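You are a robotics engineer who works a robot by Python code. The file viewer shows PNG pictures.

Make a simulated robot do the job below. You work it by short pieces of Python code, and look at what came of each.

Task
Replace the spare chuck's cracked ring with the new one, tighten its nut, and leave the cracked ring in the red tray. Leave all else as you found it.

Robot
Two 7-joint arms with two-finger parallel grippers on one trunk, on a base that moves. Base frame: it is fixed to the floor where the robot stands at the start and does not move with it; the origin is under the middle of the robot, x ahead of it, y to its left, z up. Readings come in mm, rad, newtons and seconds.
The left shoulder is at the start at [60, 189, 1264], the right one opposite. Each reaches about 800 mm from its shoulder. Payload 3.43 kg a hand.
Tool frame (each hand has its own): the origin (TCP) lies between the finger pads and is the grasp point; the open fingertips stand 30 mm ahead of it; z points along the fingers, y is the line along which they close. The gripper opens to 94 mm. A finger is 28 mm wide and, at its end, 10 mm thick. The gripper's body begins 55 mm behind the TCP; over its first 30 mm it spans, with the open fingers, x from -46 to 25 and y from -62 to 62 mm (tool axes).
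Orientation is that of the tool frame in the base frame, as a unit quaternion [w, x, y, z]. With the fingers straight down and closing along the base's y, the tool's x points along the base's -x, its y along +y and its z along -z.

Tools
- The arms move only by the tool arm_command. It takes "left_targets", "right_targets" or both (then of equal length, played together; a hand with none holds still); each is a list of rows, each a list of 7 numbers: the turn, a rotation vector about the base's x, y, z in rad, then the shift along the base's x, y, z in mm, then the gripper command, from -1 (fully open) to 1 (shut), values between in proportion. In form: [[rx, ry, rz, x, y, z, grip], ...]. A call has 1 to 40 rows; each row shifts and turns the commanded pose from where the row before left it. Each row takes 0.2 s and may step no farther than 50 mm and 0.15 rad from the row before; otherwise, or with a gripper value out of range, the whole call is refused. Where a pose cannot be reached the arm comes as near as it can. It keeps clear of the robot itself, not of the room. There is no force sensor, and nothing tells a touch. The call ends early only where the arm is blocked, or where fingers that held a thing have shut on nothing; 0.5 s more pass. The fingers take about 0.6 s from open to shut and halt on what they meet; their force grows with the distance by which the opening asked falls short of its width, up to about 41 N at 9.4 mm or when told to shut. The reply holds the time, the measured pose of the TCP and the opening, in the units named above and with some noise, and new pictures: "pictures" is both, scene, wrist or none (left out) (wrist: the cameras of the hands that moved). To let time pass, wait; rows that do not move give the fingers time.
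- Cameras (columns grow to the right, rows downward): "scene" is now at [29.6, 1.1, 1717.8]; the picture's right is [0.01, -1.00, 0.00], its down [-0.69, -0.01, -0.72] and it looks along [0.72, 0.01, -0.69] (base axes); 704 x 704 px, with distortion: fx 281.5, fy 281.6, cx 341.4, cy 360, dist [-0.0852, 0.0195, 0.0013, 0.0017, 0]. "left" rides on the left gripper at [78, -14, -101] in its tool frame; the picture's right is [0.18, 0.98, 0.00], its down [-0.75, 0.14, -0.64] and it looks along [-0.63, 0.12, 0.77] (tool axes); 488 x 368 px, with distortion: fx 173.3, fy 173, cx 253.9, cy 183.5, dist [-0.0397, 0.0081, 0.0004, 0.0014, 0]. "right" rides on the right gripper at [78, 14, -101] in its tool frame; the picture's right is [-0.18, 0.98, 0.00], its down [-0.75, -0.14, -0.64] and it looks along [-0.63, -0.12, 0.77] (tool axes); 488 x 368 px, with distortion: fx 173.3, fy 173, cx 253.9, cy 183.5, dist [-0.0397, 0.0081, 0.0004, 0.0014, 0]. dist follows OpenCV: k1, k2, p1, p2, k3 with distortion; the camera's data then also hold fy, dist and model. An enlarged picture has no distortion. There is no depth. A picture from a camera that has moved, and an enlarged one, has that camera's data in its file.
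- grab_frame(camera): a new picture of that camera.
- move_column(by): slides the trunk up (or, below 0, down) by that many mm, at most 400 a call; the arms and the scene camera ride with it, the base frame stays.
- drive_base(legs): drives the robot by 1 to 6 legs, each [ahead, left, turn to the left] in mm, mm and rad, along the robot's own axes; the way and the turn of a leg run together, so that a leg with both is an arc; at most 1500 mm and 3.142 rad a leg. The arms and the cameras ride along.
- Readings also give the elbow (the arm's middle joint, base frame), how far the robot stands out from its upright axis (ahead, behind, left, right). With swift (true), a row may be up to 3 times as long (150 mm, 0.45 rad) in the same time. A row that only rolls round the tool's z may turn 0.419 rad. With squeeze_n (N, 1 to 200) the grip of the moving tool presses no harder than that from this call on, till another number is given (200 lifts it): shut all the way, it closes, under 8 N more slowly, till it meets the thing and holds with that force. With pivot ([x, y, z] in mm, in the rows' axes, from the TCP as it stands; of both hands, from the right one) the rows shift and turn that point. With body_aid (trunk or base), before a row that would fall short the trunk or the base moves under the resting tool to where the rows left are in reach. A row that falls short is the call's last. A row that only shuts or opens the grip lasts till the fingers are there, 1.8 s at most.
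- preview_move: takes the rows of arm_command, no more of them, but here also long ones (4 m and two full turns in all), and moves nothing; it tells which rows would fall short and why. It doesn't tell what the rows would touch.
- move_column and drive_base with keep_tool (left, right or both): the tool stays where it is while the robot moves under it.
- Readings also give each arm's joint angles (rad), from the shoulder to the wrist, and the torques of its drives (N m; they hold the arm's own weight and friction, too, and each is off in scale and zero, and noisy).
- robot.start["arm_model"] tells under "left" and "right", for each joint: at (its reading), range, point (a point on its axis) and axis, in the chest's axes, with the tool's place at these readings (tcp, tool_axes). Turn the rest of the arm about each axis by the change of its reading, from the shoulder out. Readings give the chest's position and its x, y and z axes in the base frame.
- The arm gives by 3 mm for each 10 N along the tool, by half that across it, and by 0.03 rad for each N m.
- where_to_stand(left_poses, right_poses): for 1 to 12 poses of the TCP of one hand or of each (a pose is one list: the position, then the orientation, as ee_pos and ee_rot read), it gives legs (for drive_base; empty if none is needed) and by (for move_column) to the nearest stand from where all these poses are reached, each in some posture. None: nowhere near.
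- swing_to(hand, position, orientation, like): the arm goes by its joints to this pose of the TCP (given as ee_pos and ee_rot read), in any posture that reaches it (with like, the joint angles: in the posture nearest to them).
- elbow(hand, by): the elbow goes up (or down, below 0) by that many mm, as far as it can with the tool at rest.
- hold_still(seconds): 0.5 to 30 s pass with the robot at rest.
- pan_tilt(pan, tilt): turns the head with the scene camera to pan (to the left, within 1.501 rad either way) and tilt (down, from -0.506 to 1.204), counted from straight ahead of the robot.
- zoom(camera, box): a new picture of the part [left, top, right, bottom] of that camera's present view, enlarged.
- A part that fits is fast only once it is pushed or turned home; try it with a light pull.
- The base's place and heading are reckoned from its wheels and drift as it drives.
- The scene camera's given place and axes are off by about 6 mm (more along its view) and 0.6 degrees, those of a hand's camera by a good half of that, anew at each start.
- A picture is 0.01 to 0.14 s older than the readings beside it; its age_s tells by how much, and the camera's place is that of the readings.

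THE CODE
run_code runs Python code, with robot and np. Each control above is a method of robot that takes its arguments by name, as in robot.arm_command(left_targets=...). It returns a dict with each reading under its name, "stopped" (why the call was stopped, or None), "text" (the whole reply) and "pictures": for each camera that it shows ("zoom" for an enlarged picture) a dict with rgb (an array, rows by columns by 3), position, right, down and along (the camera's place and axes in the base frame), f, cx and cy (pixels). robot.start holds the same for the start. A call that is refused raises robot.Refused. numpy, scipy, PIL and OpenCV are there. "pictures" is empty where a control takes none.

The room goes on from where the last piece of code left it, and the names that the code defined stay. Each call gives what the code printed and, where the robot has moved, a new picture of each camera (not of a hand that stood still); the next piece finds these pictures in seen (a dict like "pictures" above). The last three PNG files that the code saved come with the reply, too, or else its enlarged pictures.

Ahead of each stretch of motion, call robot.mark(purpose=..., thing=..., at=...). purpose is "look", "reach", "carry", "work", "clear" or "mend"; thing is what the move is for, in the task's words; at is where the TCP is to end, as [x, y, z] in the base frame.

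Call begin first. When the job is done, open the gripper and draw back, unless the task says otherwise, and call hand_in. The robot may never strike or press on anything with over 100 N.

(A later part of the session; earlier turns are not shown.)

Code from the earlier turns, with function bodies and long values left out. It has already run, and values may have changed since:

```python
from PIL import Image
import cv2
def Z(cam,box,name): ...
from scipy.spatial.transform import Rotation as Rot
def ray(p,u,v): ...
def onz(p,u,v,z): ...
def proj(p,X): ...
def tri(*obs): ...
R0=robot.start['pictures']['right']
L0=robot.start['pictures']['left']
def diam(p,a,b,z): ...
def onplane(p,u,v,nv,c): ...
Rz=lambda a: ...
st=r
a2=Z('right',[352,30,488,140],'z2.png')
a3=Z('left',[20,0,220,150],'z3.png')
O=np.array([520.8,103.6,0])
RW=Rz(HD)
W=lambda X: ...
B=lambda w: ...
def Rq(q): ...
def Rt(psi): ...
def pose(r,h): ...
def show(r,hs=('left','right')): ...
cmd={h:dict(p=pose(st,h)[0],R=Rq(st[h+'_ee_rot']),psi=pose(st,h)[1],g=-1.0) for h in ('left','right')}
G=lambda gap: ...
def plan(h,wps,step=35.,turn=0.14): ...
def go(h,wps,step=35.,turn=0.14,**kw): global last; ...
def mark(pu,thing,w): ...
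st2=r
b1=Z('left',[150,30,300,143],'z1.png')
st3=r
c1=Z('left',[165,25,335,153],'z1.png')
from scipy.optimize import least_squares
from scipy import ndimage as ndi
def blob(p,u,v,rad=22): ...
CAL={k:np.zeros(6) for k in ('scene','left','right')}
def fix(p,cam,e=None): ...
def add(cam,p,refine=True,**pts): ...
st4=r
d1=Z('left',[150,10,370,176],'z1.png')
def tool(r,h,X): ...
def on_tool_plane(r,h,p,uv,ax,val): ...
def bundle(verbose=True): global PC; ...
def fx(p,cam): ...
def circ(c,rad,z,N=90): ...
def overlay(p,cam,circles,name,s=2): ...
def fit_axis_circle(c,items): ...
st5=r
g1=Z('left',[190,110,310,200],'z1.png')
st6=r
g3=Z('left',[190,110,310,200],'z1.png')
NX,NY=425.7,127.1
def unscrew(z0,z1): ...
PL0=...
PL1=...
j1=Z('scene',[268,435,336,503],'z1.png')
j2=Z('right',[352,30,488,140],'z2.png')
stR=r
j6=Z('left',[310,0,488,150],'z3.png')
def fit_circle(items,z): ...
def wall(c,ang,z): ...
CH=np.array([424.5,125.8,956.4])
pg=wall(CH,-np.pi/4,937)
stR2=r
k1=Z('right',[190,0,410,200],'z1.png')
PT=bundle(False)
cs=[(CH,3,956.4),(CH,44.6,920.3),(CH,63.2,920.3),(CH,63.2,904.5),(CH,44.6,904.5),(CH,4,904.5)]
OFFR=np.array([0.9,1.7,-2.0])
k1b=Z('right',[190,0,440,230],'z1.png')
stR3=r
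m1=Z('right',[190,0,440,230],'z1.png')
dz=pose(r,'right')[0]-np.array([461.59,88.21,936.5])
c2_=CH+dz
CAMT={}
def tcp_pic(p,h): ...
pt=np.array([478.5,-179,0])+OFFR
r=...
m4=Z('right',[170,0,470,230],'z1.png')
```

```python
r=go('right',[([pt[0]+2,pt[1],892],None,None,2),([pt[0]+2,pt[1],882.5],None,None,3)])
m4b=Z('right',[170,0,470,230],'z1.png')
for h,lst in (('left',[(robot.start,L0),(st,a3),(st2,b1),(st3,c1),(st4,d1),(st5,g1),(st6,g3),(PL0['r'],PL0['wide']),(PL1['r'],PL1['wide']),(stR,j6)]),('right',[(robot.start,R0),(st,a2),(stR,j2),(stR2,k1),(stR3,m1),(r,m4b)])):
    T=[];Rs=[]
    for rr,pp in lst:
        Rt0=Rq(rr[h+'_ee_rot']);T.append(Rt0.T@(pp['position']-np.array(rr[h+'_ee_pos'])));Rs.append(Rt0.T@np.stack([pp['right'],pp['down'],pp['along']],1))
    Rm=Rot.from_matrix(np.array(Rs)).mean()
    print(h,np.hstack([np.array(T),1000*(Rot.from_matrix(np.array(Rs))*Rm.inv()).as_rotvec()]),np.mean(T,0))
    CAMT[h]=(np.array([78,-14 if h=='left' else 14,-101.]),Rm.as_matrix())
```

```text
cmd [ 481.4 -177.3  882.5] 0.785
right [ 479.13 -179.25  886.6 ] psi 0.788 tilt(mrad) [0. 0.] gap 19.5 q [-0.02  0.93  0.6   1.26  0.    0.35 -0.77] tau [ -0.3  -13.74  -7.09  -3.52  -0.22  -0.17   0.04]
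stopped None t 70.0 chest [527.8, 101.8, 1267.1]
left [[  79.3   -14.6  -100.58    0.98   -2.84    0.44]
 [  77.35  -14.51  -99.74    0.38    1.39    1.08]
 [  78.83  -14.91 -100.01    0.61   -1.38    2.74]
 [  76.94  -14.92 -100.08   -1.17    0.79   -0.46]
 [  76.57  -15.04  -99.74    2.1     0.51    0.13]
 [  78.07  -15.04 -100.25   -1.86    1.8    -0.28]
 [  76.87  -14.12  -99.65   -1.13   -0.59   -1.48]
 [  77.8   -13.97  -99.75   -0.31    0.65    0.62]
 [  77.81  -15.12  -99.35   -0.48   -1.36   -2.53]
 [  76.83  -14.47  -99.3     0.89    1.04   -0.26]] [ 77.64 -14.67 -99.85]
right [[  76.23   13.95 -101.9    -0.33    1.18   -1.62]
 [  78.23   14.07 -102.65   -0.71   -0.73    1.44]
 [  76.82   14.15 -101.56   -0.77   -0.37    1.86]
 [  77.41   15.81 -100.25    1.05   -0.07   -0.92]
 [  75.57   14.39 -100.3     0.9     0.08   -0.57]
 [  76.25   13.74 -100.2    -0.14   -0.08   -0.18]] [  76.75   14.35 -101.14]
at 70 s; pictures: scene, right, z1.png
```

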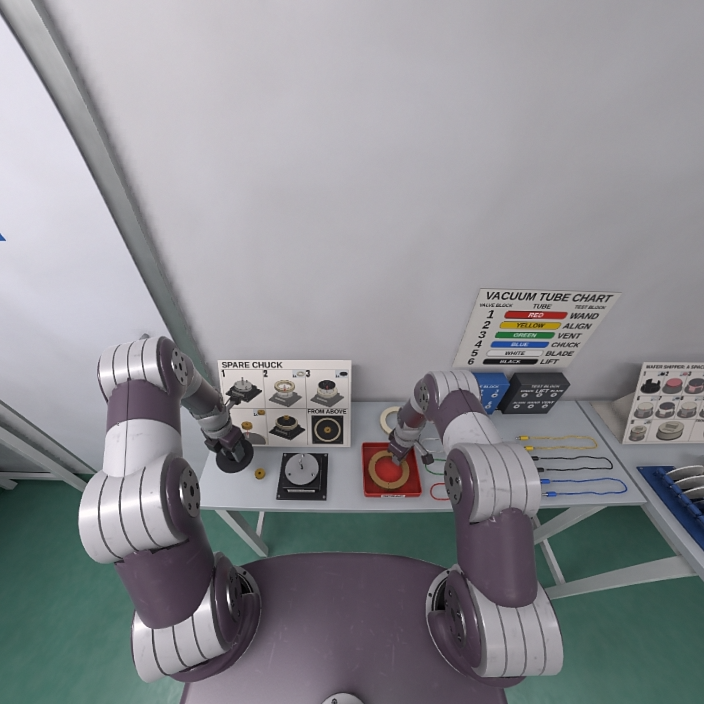

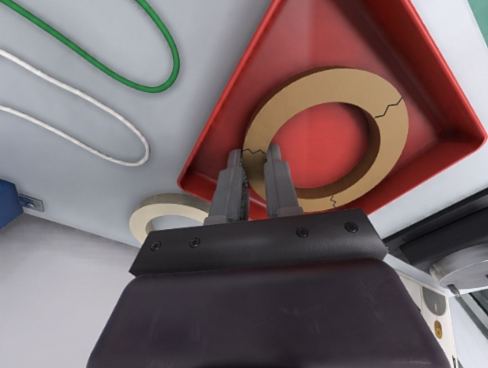

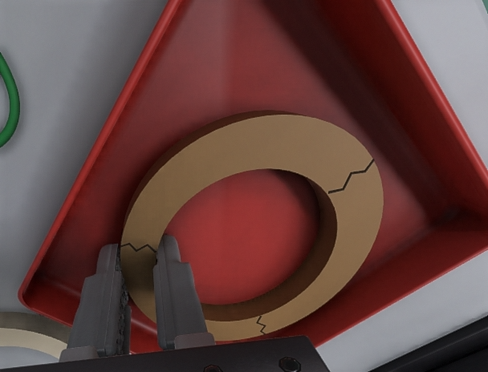

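```python
mark('clear','cracked ring',[479,-179,925])
r=go('right',[(None,None,G(33),1),([pt[0]+2,pt[1],922],None,None,2)])
NR=np.array([621,-192.0]);pn=wall(NR,np.pi,882.5)
mark('reach','new ring',pn)
OFFR=np.array([2,2,-2.0])
r=go('right',[([520,-183,935],1.18,G(38),3),([pn[0]+OFFR[0]-4,pn[1]+OFFR[1],922],np.pi/2,None,3),([pn[0]+OFFR[0],pn[1]+OFFR[1],903],None,None,2)])
stR4=r
n1=Z('right',[190,0,440,230],'z1.png')
n2=Z('scene',[345,395,450,505],'z2.png')
cs2=lambda c,z:[(c,44.6,z),(c,63.2,z),(c,63.2,z-16),(c,44.6,z-16)]
overlay(n1,'right',cs2(NR,866),'z1.png',2);print(tcp_pic(n1,'right')[0])
```

```text
cmd [ 481.4 -177.3  922. ] 0.785
right [ 478.48 -179.52  924.2 ] psi 0.788 tilt(mrad) [0. 0.] gap 33.4 q [-0.02  0.81  0.6   1.34  0.    0.39 -0.77] tau [ -1.1  -14.5   -7.93  -3.55  -0.08   0.11  -0.01]
stopped None t 71.4 chest [527.8, 101.8, 1267.0]
cmd [ 570. -190.  903.] 1.571
right [ 567.87 -191.03  905.1 ] psi 1.569 tilt(mrad) [2.73 0.75] gap 36.5 q [ 0.01  1.17  0.37  0.94  0.    0.67 -1.58] tau [ -1.07 -17.95  -8.32  -4.29  -0.16   0.     0.01]
stopped None t 73.3 chest [528.2, 101.4, 1267.0]
[ 567.99 -191.9   905.11]
at 73 s; pictures: scene, right, z2.png, z1.png
```

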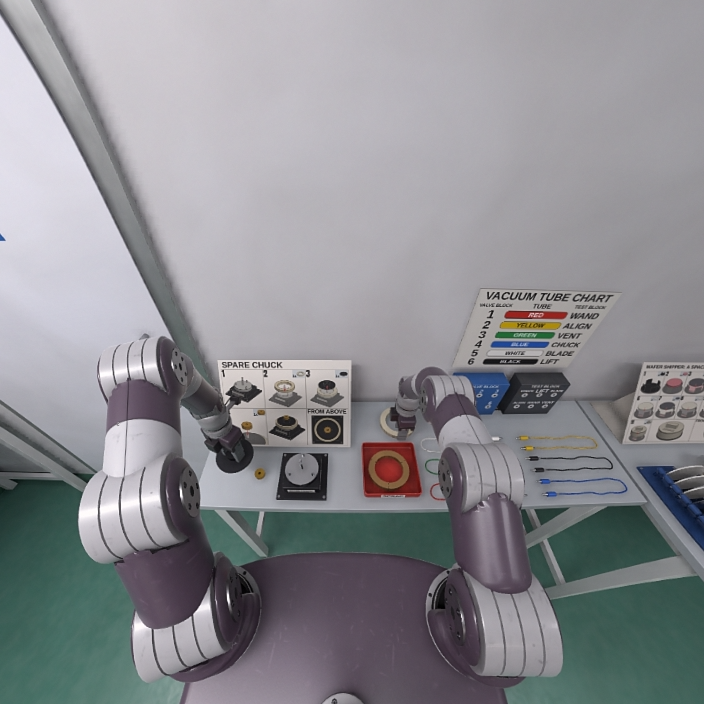

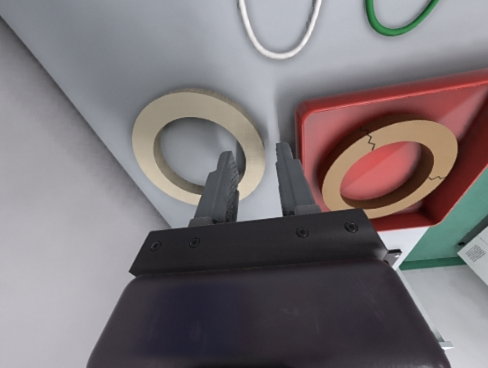

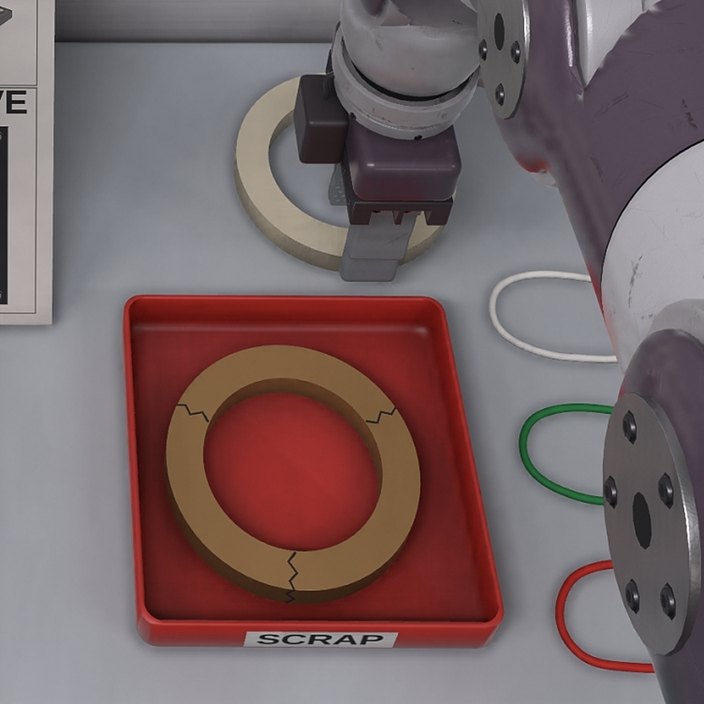

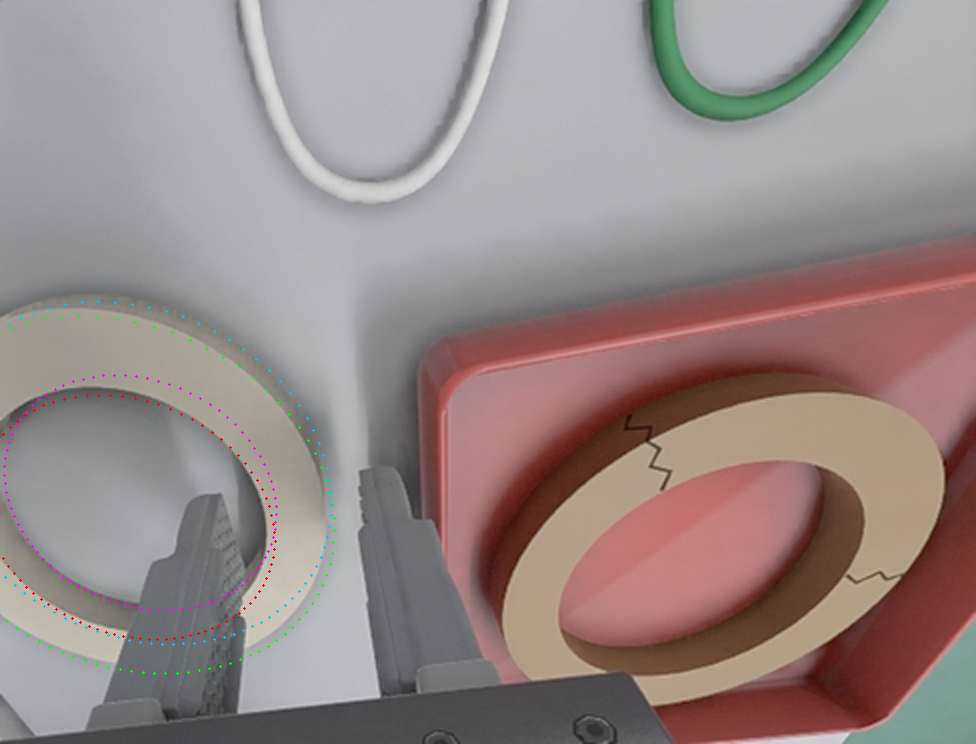

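```python
n3=Z('right',[85,65,295,223],'z1.png')
def ring_pts(x,rad,dz,N=120):
    a=np.linspace(0,2*np.pi,N,endpoint=False);R=Rot.from_rotvec([x[3]*1e-3,x[4]*1e-3,0]).as_matrix()
    return (np.stack([rad*np.cos(a),rad*np.sin(a),0*a+dz],1)@R.T+x[:3])@RW.T+O
def fit_ring(views,x0,rads=(44.6,63.2),search=(8,4,2.5),prior=(50,50,50,100,100),name=None):
    x=np.array([*x0,0,0][:5],float);x00=x.copy()
    for S in search:
        M=[]
        for p in views:
            g=ndi.gaussian_filter(p['rgb'].astype(float),(0.8,0.8,0))
            for rad in rads:
                uv=proj(p,ring_pts(x,rad,0));t=np.roll(uv,-1,0)-np.roll(uv,1,0);nn=np.stack([t[:,1],-t[:,0]],1);nn/=np.linalg.norm(nn,axis=1)[:,None]
                s=np.arange(-S,S+.01,.25);Q=uv[:,None]+nn[:,None]*s[None,:,None]
                val=np.stack([ndi.map_coordinates(g[...,c],[Q[...,1],Q[...,0]],order=3,mode='nearest') for c in range(3)],-1)
                gr=np.linalg.norm(np.gradient(val,axis=1),axis=2)*4;i=gr.argmax(1)
                hh,ww=g.shape[:2];ok=(gr.max(1)>5)&(i>0)&(i<len(s)-1)&(uv[:,0]>3)&(uv[:,0]<ww-3)&(uv[:,1]>3)&(uv[:,1]<hh-3)
                M.append((p,rad,ok,uv+nn*s[i][:,None],nn))
        f=lambda x:np.concatenate([((proj(p,ring_pts(x,rad,0))-E)*nn).sum(1)[ok] for p,rad,ok,E,nn in M]+[(x-x00)/np.array(prior)])
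        sol=least_squares(f,x,loss='cauchy',f_scale=0.7 if S<5 else 2);x=sol.x
    print('fit',x,'inliers',(abs(sol.fun)<1).sum(),'/',len(sol.fun),'med',np.median(abs(sol.fun)).round(2))
    if name:
        for j,p in enumerate(views):
            im=cv2.resize(np.ascontiguousarray(p['rgb']),None,fx=2,fy=2,interpolation=cv2.INTER_CUBIC)
            for rad in rads:
                for dz,col in((0,(255,0,0)),(-16,(0,0,255))):
                    for u,v in proj(p,ring_pts(x,rad,dz)): cv2.circle(im,(int(round(2*u+.5)),int(round(2*v+.5))),1,col,-1)
            Image.fromarray(im).save(name+'%d.png'%j)
    return x
x=fit_ring([fx(n3,'right')],[623,-194,866],name='fit')
```

```text
fit [ 623.19 -193.83  864.19   -1.53   -1.29] inliers 209 / 211 med 0.01
at 73 s; pictures: z1.png, fit0.png
```

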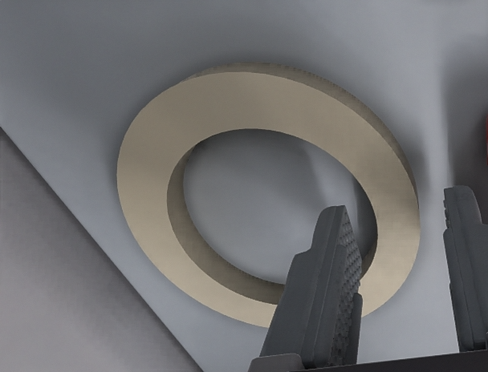

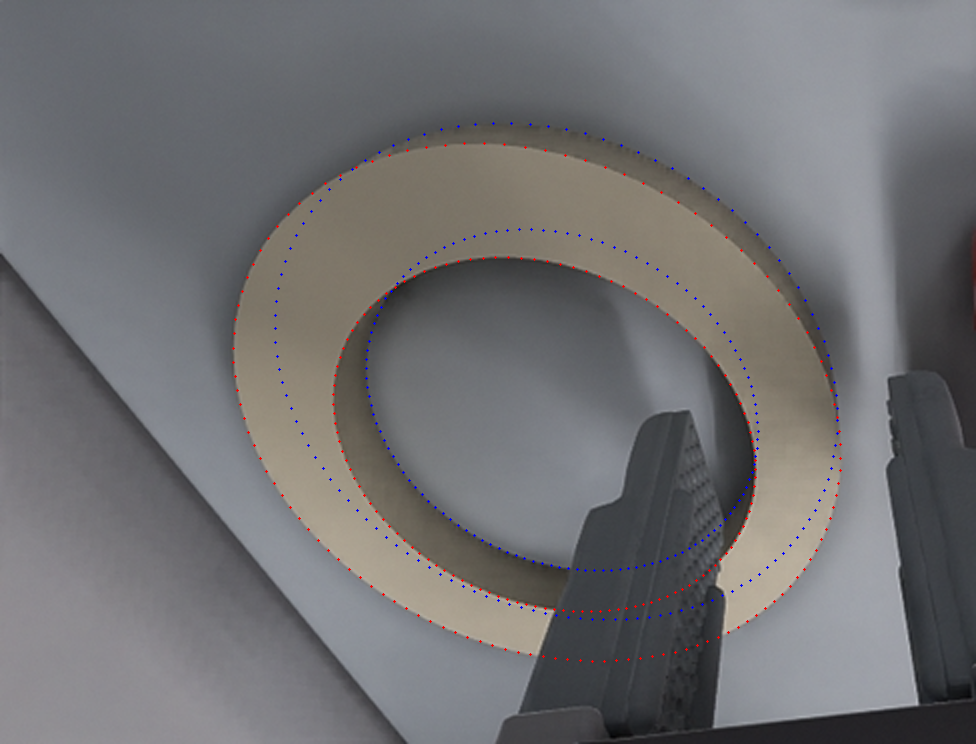

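```python
for rads in ((44.6,63.2),(44.3,62.75),(44.1,62.5)):
    print(rads);fit_ring([fx(k1,'right')],[*CH[:2],920.3],rads,(3,2));fit_ring([fx(k1b,'right')],[*CH[:2],920.3],rads,(3,2));fit_ring([fx(j1,'scene')],[*CH[:2],920.3],rads,(3,2));fit_ring([fx(j6,'left')],[*CH[:2],920.3],rads,(4,2))
NR=np.array([622.8,-194.1]);pn=wall(NR,np.pi,882.5)
r=go('right',[(pn+OFFR,None,None,3),(None,None,1.0,1)])
n4=Z('right',[70,50,300,223],'z1.png');xg=fit_ring([fx(n4,'right')],[*NR,865.5],(44.3,62.75));print(tcp_pic(n4,'right')[0])
```

```text
(44.6, 63.2)
fit [424.98 126.13 919.82  -1.53   4.58] inliers 203 / 214 med 0.03
fit [424.43 126.52 919.51  -0.09   4.2 ] inliers 207 / 214 med 0.03
fit [425.91 126.27 917.82   0.42  -0.59] inliers 236 / 240 med 0.2
fit [423.99 124.74 919.29  -2.44  -2.63] inliers 202 / 203 med 0.03
(44.3, 62.75)
fit [424.75 125.51 920.88  -1.71   4.61] inliers 203 / 213 med 0.01
fit [424.21 125.9  920.37  -0.44   4.42] inliers 208 / 213 med 0.03
fit [423.26 125.41 923.32   0.45  -0.76] inliers 236 / 240 med 0.06
fit [424.48 125.88 920.6   -2.51  -2.47] inliers 202 / 203 med 0.02
(44.1, 62.5)
fit [424.61 125.14 921.51  -1.56   4.65] inliers 204 / 213 med 0.02
fit [424.07 125.56 920.85  -0.24   4.15] inliers 207 / 214 med 0.01
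fit [421.68 124.9  926.62   0.66  -0.68] inliers 236 / 240 med 0.21
fit [424.79 126.59 921.42  -2.39  -2.79] inliers 202 / 203 med 0.03
cmd [ 571.8 -192.1  880.5] 1.571
right [ 569.63 -194.53  882.3 ] psi 1.569 tilt(mrad) [0.99 1.74] gap 19.5 q [ 0.01  1.25  0.35  0.88 -0.    0.67 -1.58] tau [ -0.91 -18.03  -8.11  -4.39   0.     0.03  -0.12]
stopped None t 74.8 chest [528.0, 101.6, 1267.0]
fit [ 621.5  -193.47  865.15   -1.8     0.57] inliers 196 / 204 med 0.03
[ 568.67 -192.67  882.8 ]
at 75 s; pictures: scene, right, z1.png
```

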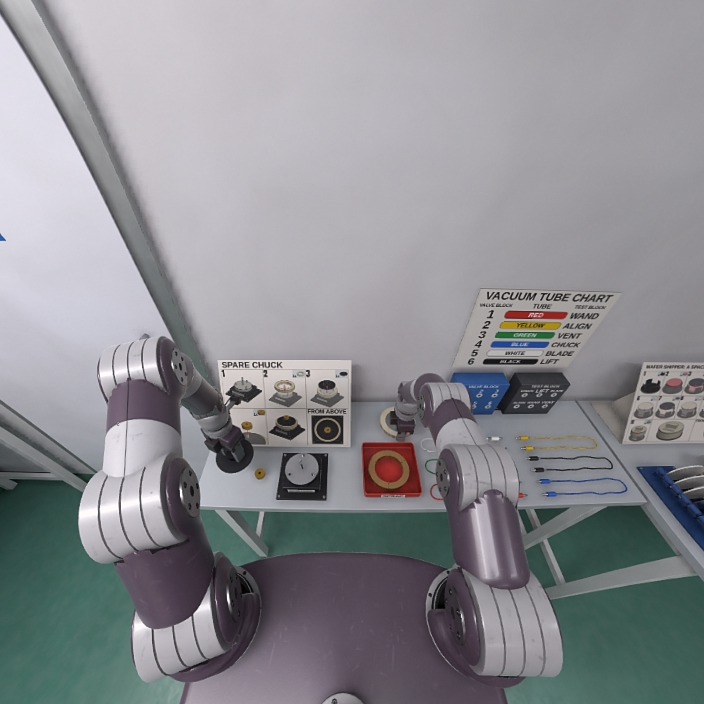

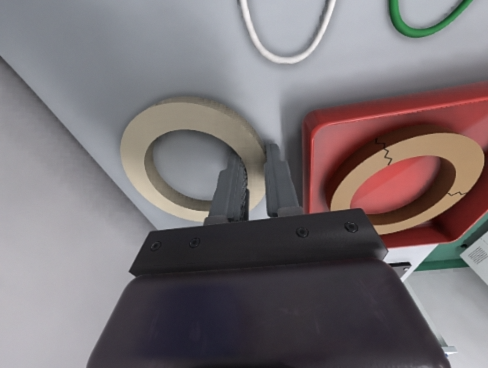

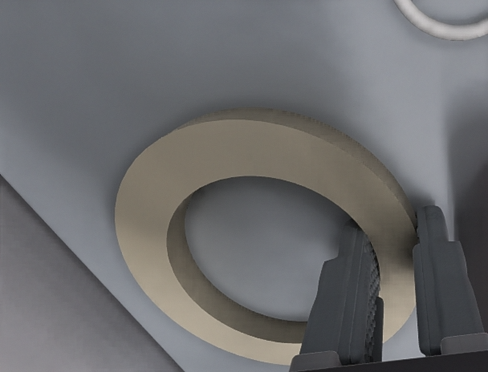

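```python
pc=np.array([CH[0]-52.8,CH[1]+0.5,938]);OFFR=np.array([1.8,1.6,-2.0]);q=pc+OFFR
mark('carry','new ring',pc)
r=go('right',[([570,-192,900],None,None,1),([562,-191,930],None,None,1),([500,-168,978],None,None,3),([412,-70,1005],None,None,4),([379,60,1008],None,None,4),([q[0],q[1]-6,1005],None,None,2),([q[0],q[1],992],None,None,1),([q[0],q[1],954],None,None,3)])
stR5=r
o1=Z('right',[70,20,340,223],'z1.png');o2=Z('scene',[268,435,336,503],'z2.png');o3=Z('left',[310,0,488,150],'z3.png')
t=tcp_pic(o1,'right')[0];print(t);x0=t+[52.8,-0.8,-17.6]
RAD=(44.3,62.75)
for pp,cam in ((o1,'right'),(o2,'scene'),(o3,'left')): fit_ring([fx(pp,cam)],x0,RAD)
```

```text
cmd [373.5 127.9 954. ] 1.571
right [371.89 126.83 955.8 ] psi 1.569 tilt(mrad) [5.45 1.51] gap 19.4 q [-0.8   0.8   0.54  1.29  0.    0.51 -0.77] tau [ -1.32 -16.35  -8.43  -4.03  -0.15  -0.08   0.01]
stopped None t 79.1 chest [527.7, 102.5, 1267.0]
[370.78 127.93 957.54]
fit [423.65 127.14 939.78  -3.45   1.71] inliers 194 / 200 med 0.04
fit [420.92 127.   944.5  -21.68  12.66] inliers 66 / 81 med 0.29
fit [423.71 129.16 939.95  -4.2    1.49] inliers 135 / 143 med 0.01
at 79 s; pictures: scene, right, z1.png, z2.png, z3.png
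```

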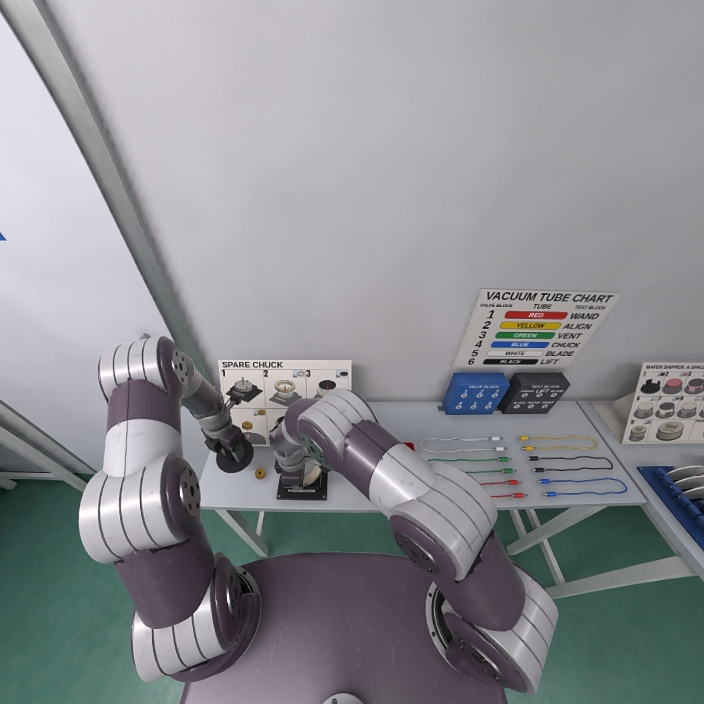

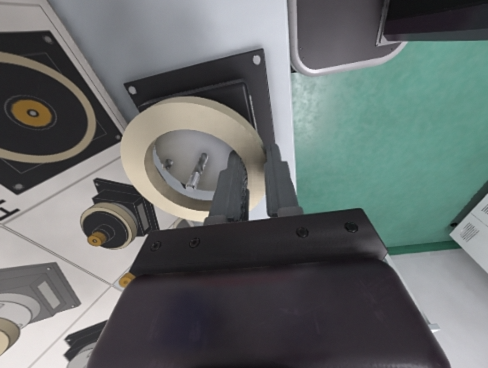

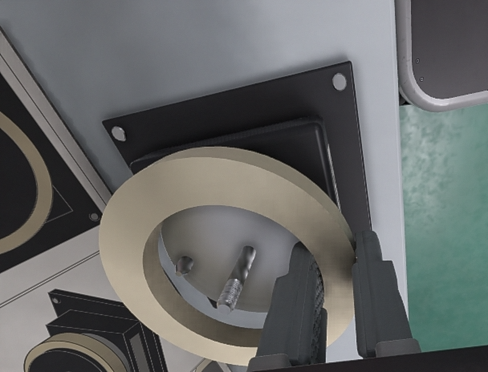

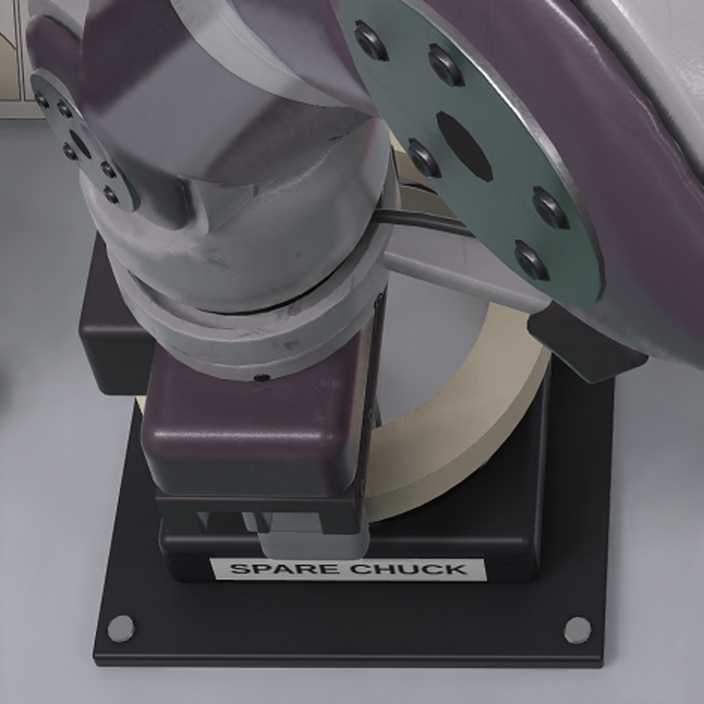

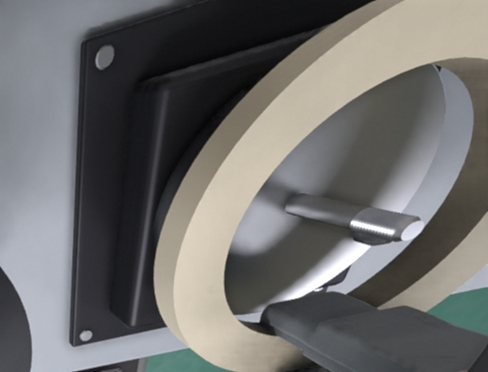

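```python
def reg(p,cam,refine=(),**pts):
    pts={k:(blob(p,*uv) if k in refine else uv) for k,uv in pts.items()}
    X=np.array([B(PT[k]) for k in pts]);U=np.array(list(pts.values()),float)
    s=least_squares(lambda e:np.concatenate([((proj(fix(p,cam,CAL[cam]+e),X)-U)/0.5).ravel(),e/np.array([1,1,1,2.5,2.5,2.5])]),np.zeros(6))
    print('reg',s.x,'px',s.fun[:-6]*0.5);return fix(p,cam,CAL[cam]+s.x)
O1=reg(o1,'right',('FR','BR'),FR=(339,81.5),BR=(119,133.5),stud=(225,305.5))
O3=reg(o3,'left',('BL','FL'),BL=(105,57),FL=(85.5,336),stud=(410,230.5))
xa=fit_ring([O1],x0,RAD);xb=fit_ring([O3],x0,RAD);print(PT['stud'])
```

```text
reg [-0.28  1.56 -0.73 -0.29  2.03  2.57] px [-0.41 -0.25  0.91 -0.63 -0.39  0.89]
reg [ 0.19 -0.22 -0.8  -0.28  0.62 -0.86] px [ 0.    0.25 -0.36 -0.23  0.2  -0.09]
fit [423.74 127.88 941.22  -2.91   4.95] inliers 192 / 200 med 0.03
fit [424.46 128.76 940.42  -4.15   1.56] inliers 134 / 142 med 0.02
[424.59 125.85 956.61]
at 79 s; pictures: none, as the robot has not moved
```

```python
q=cmd['right']['p']+[0.5,-2.3,0]
r=go('right',[([q[0],q[1],950],None,None,2),([q[0],q[1],933],None,None,5)])
o4=Z('right',[70,20,340,223],'z1.png');o6=Z('left',[310,0,488,150],'z3.png')
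t=tcp_pic(o4,'right')[0];print(t);x0=t+[52.8,-0.8,-17.6]
fit_ring([fx(o4,'right')],x0,RAD)
O6=reg(o6,'left',('BL','FL'),BL=(105,57),FL=(85.5,336));fit_ring([O6],[*CH[:2],920.6],RAD)
```

```text
cmd [374.  125.6 933. ] 1.571
right [372.44 125.53 938.8 ] psi 1.569 tilt(mrad) [0.99 1.74] gap 19.4 q [-0.79  0.85  0.55  1.26 -0.    0.48 -0.77] tau [ -0.87 -13.45  -7.06  -3.59   0.    -0.1   -0.06]
stopped None t 80.7 chest [528.1, 102.6, 1267.8]
[372.73 126.47 939.4 ]
fit [425.63 125.53 921.85  -4.05  -2.22] inliers 186 / 197 med 0.02
reg [-0.8   0.3   0.39 -0.67 -1.66 -0.12] px [ 0.   -0.01 -0.13  0.07]
fit [425.04 125.78 921.05  -1.36  -1.03] inliers 174 / 181 med 0.17
at 81 s; pictures: scene, right, z1.png, z3.png
```

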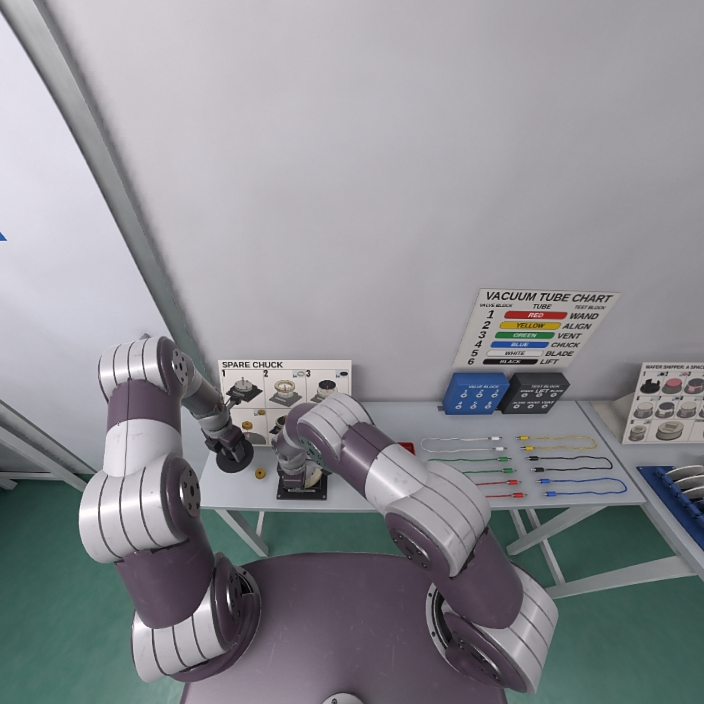

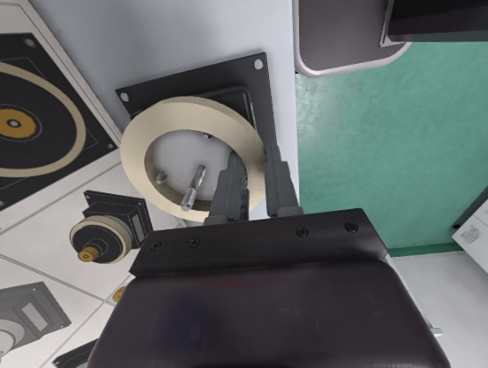

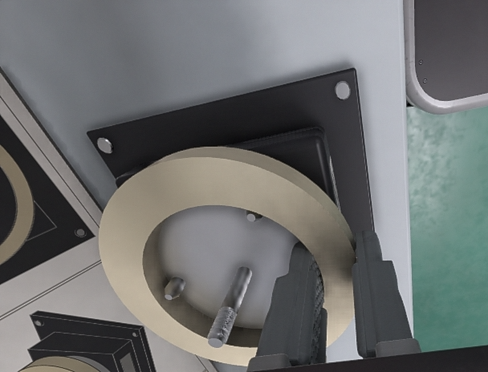

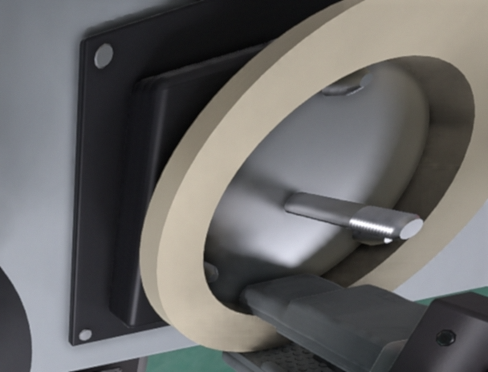

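```python
mark('clear','new ring',[470,-165,945])
q=cmd['right']['p']
r=go('right',[(None,None,G(35),1),([q[0],q[1],975],None,None,2),([q[0],q[1]-25,998],None,None,1),([400,-10,998],1.32,None,3),([445,-115,975],1.05,None,3),([472,-163,943],0.9,None,2)])
p1=Z('scene',[268,435,336,503],'z1.png');p2=Z('right',[378,200,488,310],'z2.png');p3=Z('left',[310,0,488,150],'z3.png')
fit_ring([reg(p3,'left',('BL','FL'),BL=(104,55),FL=(85,335))],[*CH[:2],920.6],RAD)
```

```text
cmd [ 472. -163.  943.] 0.900
right [ 470.4  -166.06  945.  ] psi 0.897 tilt(mrad) [-0.38 -5.65] gap 35.6 q [-0.05  0.73  0.62  1.4   0.01  0.39 -0.86] tau [ -0.63 -14.26  -8.04  -3.79  -0.13   0.09   0.  ]
stopped None t 84.4 chest [528.2, 101.5, 1268.8]
blob off 104 55 102.52664576802508 57.2319749216301
reg [ 0.68  0.1   0.94 -0.99  1.18 -0.4 ] px [-0.08  0.19  0.23 -0.27]
fit [424.64 126.09 920.58  -3.93   0.42] inliers 202 / 205 med 0.03
at 84 s; pictures: scene, right, z1.png, z2.png, z3.png
```

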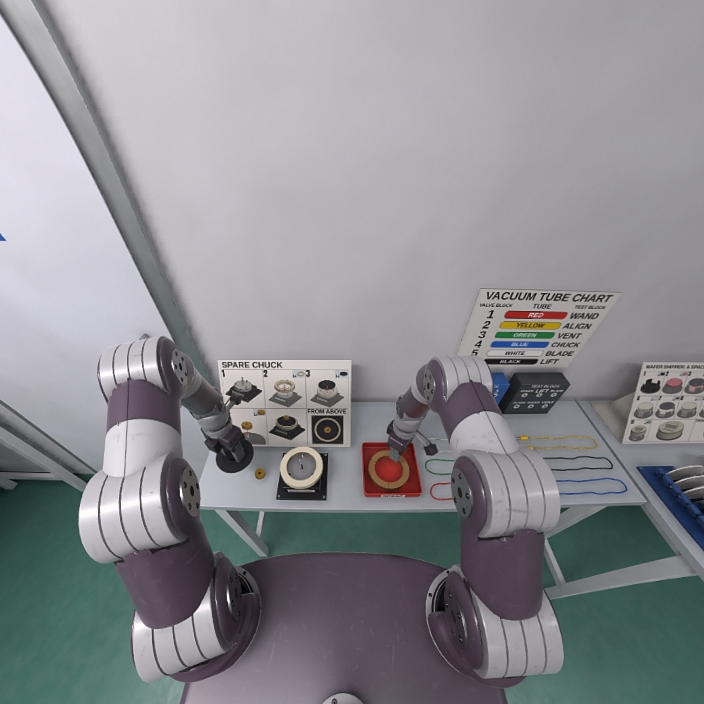

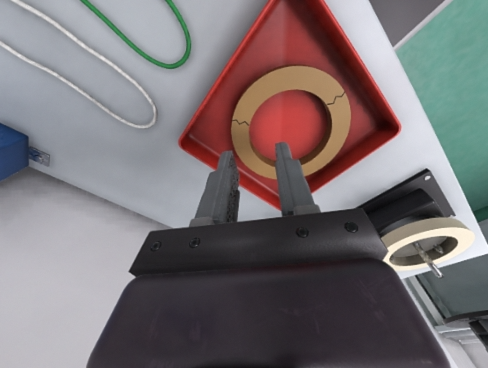

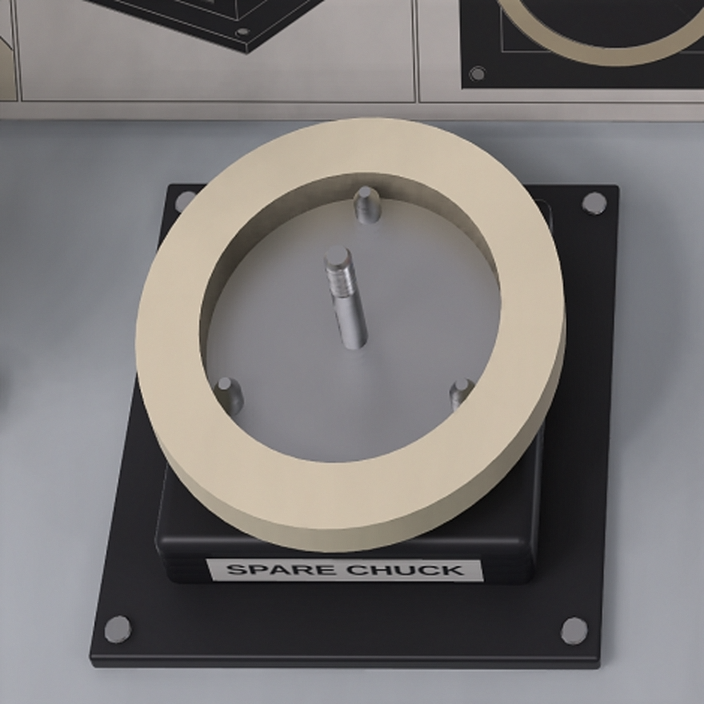

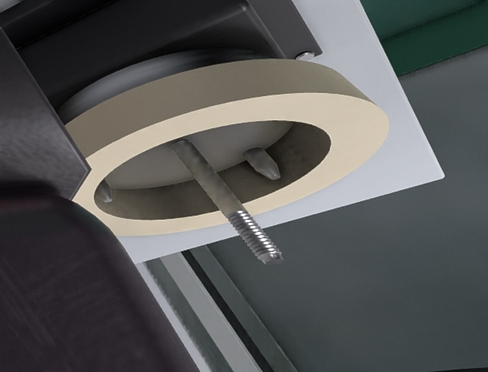

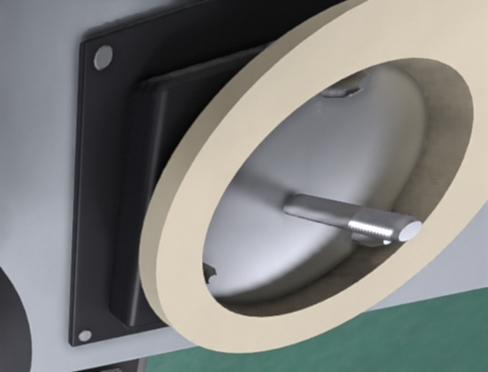

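```python
mark('carry','plate that holds the new ring',[424.5,125.8,958])
r=go('left',[([NX,135,1010],None,None,5),([NX,126.6,1004],None,None,1),([NX,126.6,997],None,None,1)])
PL2=dict(r=r,near=Z('left',[180,100,320,205],'z1.png'),wide=Z('left',[140,0,360,165],'z2.png'),scene=Z('scene',[268,435,336,503],'z3.png'),right=Z('right',[378,200,488,310],'z4.png'))
print([tcp_pic(P_['wide'],'left')[0] for P_ in (PL0,PL1,PL2)])
Image.fromarray(np.vstack([np.hstack([P_[k]['rgb'] for P_ in (PL0,PL2)]) for k in ('wide','near')])).save('z5.png')
```

```text
cmd [425.7 126.6 997. ] 2.720
left [424.56 125.58 998.6 ] psi 2.720 tilt(mrad) [3.88 2.23] gap 36.7 q [-0.18  0.55  0.54  1.71  0.    0.35  2.9 ] tau [  0.93 -12.61  -7.2   -2.54  -0.02  -0.06   0.02]
stopped None t 86.3 chest [527.5, 101.0, 1266.8]
[array([424.94, 126.88, 956.5 ]), array([ 423.68,  126.74, 1000.47]), array([424.43, 125.71, 998.45])]
at 86 s; pictures: scene, left, z3.png, z4.png, z5.png
```

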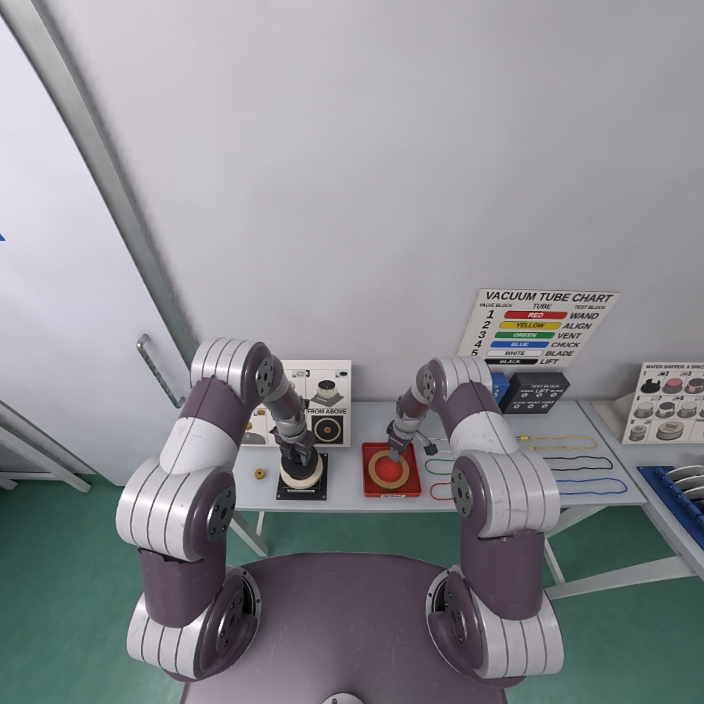

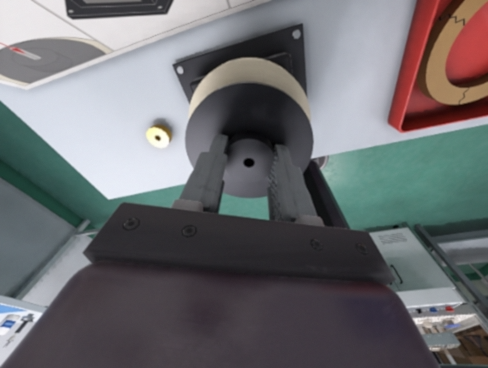

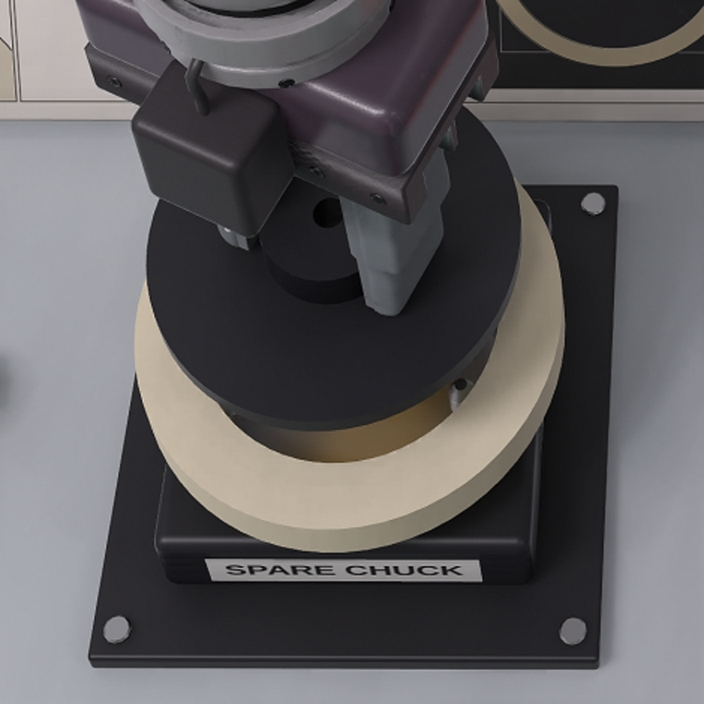

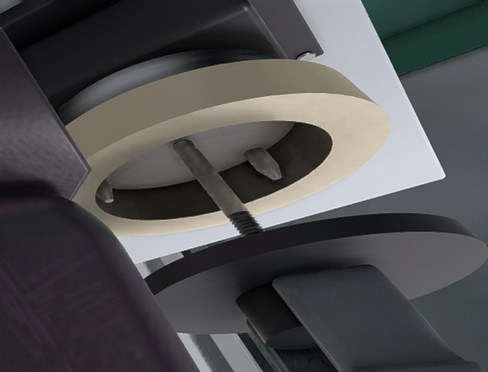

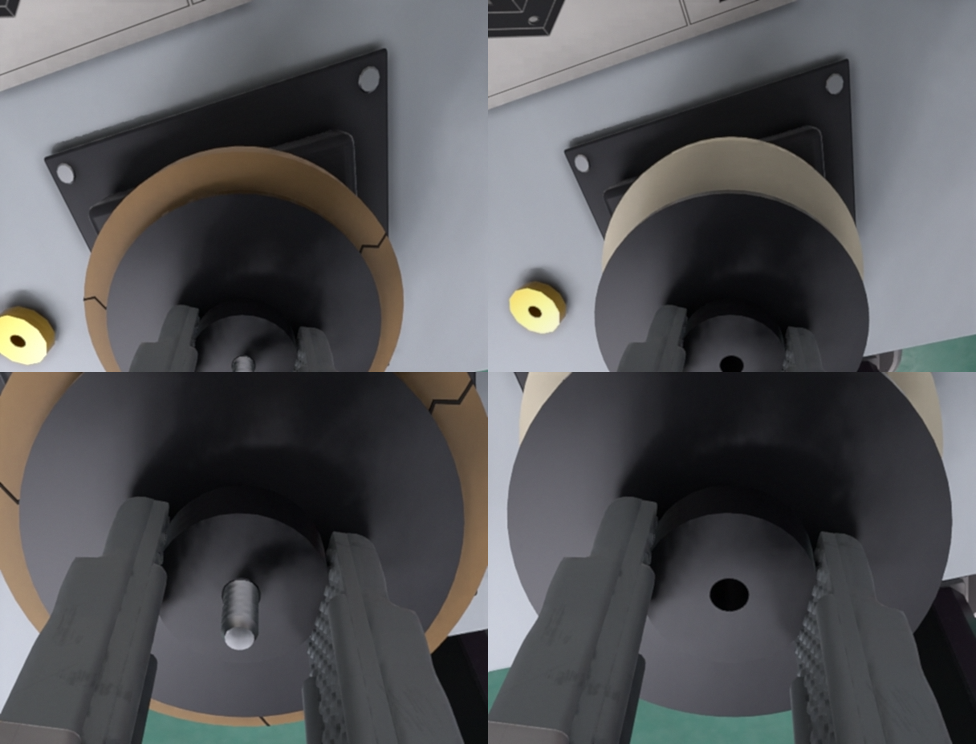

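```python
def camR(p): return np.stack([p['right'],p['down'],p['along']],1)
A0=reg(PL0['wide'],'left',('BL','BR'),BL=(65.5,173.5),BR=(369,79))
A2=reg(PL2['wide'],'left',('BL','BR'),BL=(94,163.5),BR=(346.5,83.5))
A1=reg(PL1['wide'],'left',('BL','BR'),BL=(96.5,159),BR=(348,80))
for zz in (921,940):
    hc=camR(A0).T@(B([*PT['stud'][:2],zz])-A0['position']);print(zz,W(A1['position']+camR(A1)@hc),W(A2['position']+camR(A2)@hc))
N0=dict(PL0['near']);N0.update({k:A0[k] for k in ('position','right','down','along')});print('stud px',proj(N0,B(PT['stud'])),'seen (239,267)')
Sa=reg(p1,'scene',('FL','FR','BR'),FL=(118,630),FR=(574,631),BR=(594,203.5),stud=(337.5,257))
Sb=reg(PL2['scene'],'scene',('FL','FR','BR'),FL=(117,630),FR=(573,631),BR=(593,203.5))
print(proj(Sb,B(PT['stud'])))
for zz in (980,981,982): print(W(onz(Sb,327,213,zz)))
fit_ring([Sb],[424.5,125.8,920.6],(62.75,),(4,2),prior=(50,50,.01,.1,.1))
fit_ring([Sb],[424.5,125.8,967],(53.1,),(4,2),prior=(50,50,.01,.1,.1))
fit_ring([reg(PL0['scene'],'scene',('FL','FR','BR'),FL=(117,628),FR=(572,628),BR=(593,202))],[424.5,125.8,926],(53.1,),(4,2),prior=(50,50,.01,.1,.1))
```

```text
reg [ 0.16  0.82  0.12 -0.9   0.63 -0.65] px [-0.03  0.15  0.04 -0.05]
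reg [-0.3  -0.11  0.77 -0.56  0.47 -1.07] px [ 0.18  0.09 -0.2  -0.09]
reg [-0.17  0.45  0.17 -0.69 -0.17 -0.29] px [-0.04  0.05  0.02  0.01]
921 [423.64 126.1  964.67] [424.58 125.05 961.82]
940 [423.67 126.08 983.67] [424.54 125.06 980.82]
stud px [[239.46 267.05]] seen (239,267)
reg [-0.44 -1.85 -0.05 -1.39  0.33 -0.47] px [ 0.47  0.48  0.01  0.2   0.07  0.77 -0.57 -1.46]
reg [-0.12 -0.12  0.22  0.08 -0.2  -0.53] px [-0.08  0.24 -0.16 -0.42  0.26  0.2 ]
[[335.31 254.41]]
[425.18 125.79 980.  ]
[424.66 125.62 981.  ]
[424.15 125.45 982.  ]
fit [424.61 125.53 920.6   -0.     0.  ] inliers 74 / 82 med 0.25
fit [424.93 125.25 967.    -0.     0.  ] inliers 71 / 77 med 0.33
reg [-0.01 -0.12  0.15  0.05 -0.19 -0.47] px [-0.11  0.1   0.03 -0.27  0.09  0.18]
fit [425.   125.99 926.    -0.     0.  ] inliers 84 / 87 med 0.17
at 86 s; pictures: none, as the robot has not moved
```

```python
r=go('left',[([425.6,127.2,994.5],None,None,1),([425.5,127.2,987],None,None,3)])
t=r['left_joint torques']
if t[1]<-10.8 and pose(r,'left')[0][2]<990.5:
    r=go('left',[([425.4,126.9,963],None,None,3),([425.4,126.8,955.5],None,None,2)])
q1=Z('left',[180,100,320,205],'z1.png');q2=Z('right',[378,200,488,310],'z2.png');q3=Z('scene',[268,435,336,503],'z3.png')
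```

```text
cmd [425.5 127.2 987. ] 2.720
left [424.42 125.61 989.  ] psi 2.720 tilt(mrad) [3.99 0.24] gap 36.7 q [-0.17  0.57  0.55  1.69  0.    0.33  2.89] tau [  0.68 -12.51  -7.09  -2.61   0.05  -0.08   0.05]
stopped None t 87.4 chest [527.5, 101.0, 1266.8]
cmd [425.4 126.8 955.5] 2.720
left [424.13 125.9  959.1 ] psi 2.722 tilt(mrad) [0. 0.] gap 36.7 q [-0.18  0.65  0.57  1.64 -0.    0.27  2.9 ] tau [  0.83 -10.83  -5.83  -2.44  -0.11  -0.32   0.03]
stopped None t 88.6 chest [527.4, 101.0, 1266.9]
at 89 s; pictures: scene, left, z1.png, z2.png, z3.png
```

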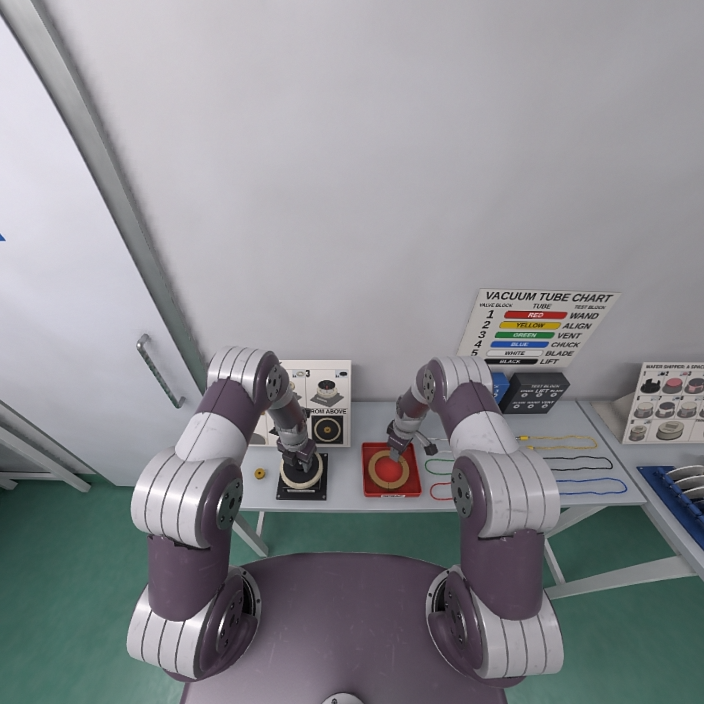

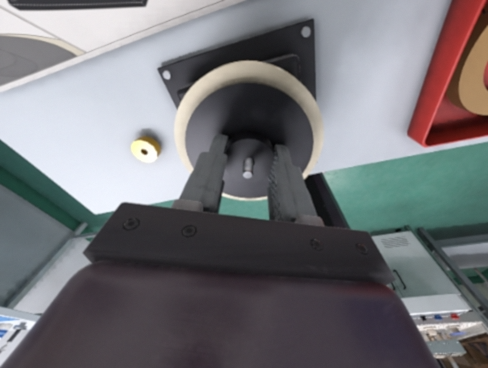

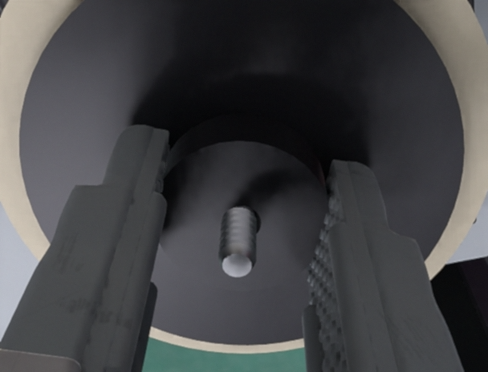

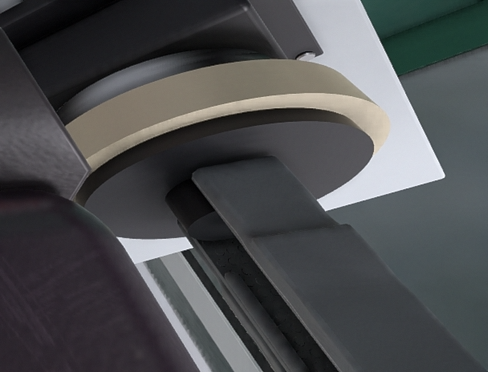

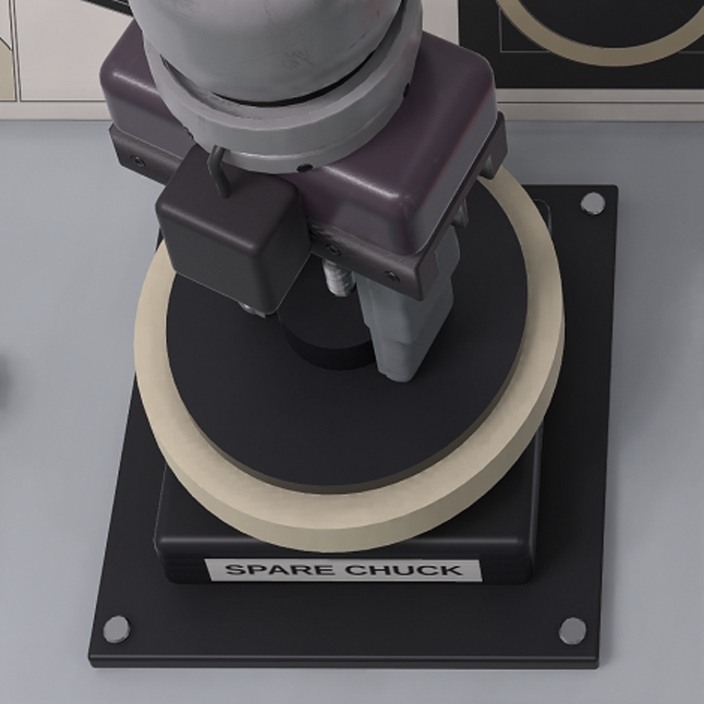

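```python
s1=Z('left',[105,118,190,182],'z1.png')
s2=Z('scene',[240,455,280,495],'z2.png')
def nut_from(p,z,thr):
    im=p['rgb'].astype(float);m=(im[...,0]>thr)&(im[...,0]-im[...,2]>15)&(im[...,1]>0.7*im[...,0])
    lab,k=ndi.label(m);m=lab==1+np.argmax(ndi.sum(m,lab,range(1,k+1)));m=ndi.binary_fill_holes(m)
    cnt=max(cv2.findContours(m.astype(np.uint8),cv2.RETR_EXTERNAL,cv2.CHAIN_APPROX_NONE)[0],key=len)[:,0]
    Pn=np.array([W(onz(p,u,v,z))[:2] for u,v in cnt]);best=None
    for a0 in np.radians([0,8,16,24]):
        def f(x):
            d=Pn-x[:2];a=(np.arctan2(d[:,1],d[:,0])-x[3]+np.pi/12)%(np.pi/6)-np.pi/12
            return np.linalg.norm(d,axis=1)*np.cos(a)-x[2]
        s=least_squares(f,[*Pn.mean(0),15.7,a0],loss='cauchy',f_scale=0.2)
        if best is None or s.cost<best.cost: best=s
    return best.x[:3],np.degrees(best.x[3])%30,np.median(abs(best.fun))
print(nut_from(fx(s1,'left'),865.5,215),np.degrees(2.72)%30)
```

```text
(array([424.65, 261.28,  15.32]), np.float64(28.391616296134664), np.float64(0.061229667444894886)) 5.844520275583932
at 89 s; pictures: z1.png, z2.png
```

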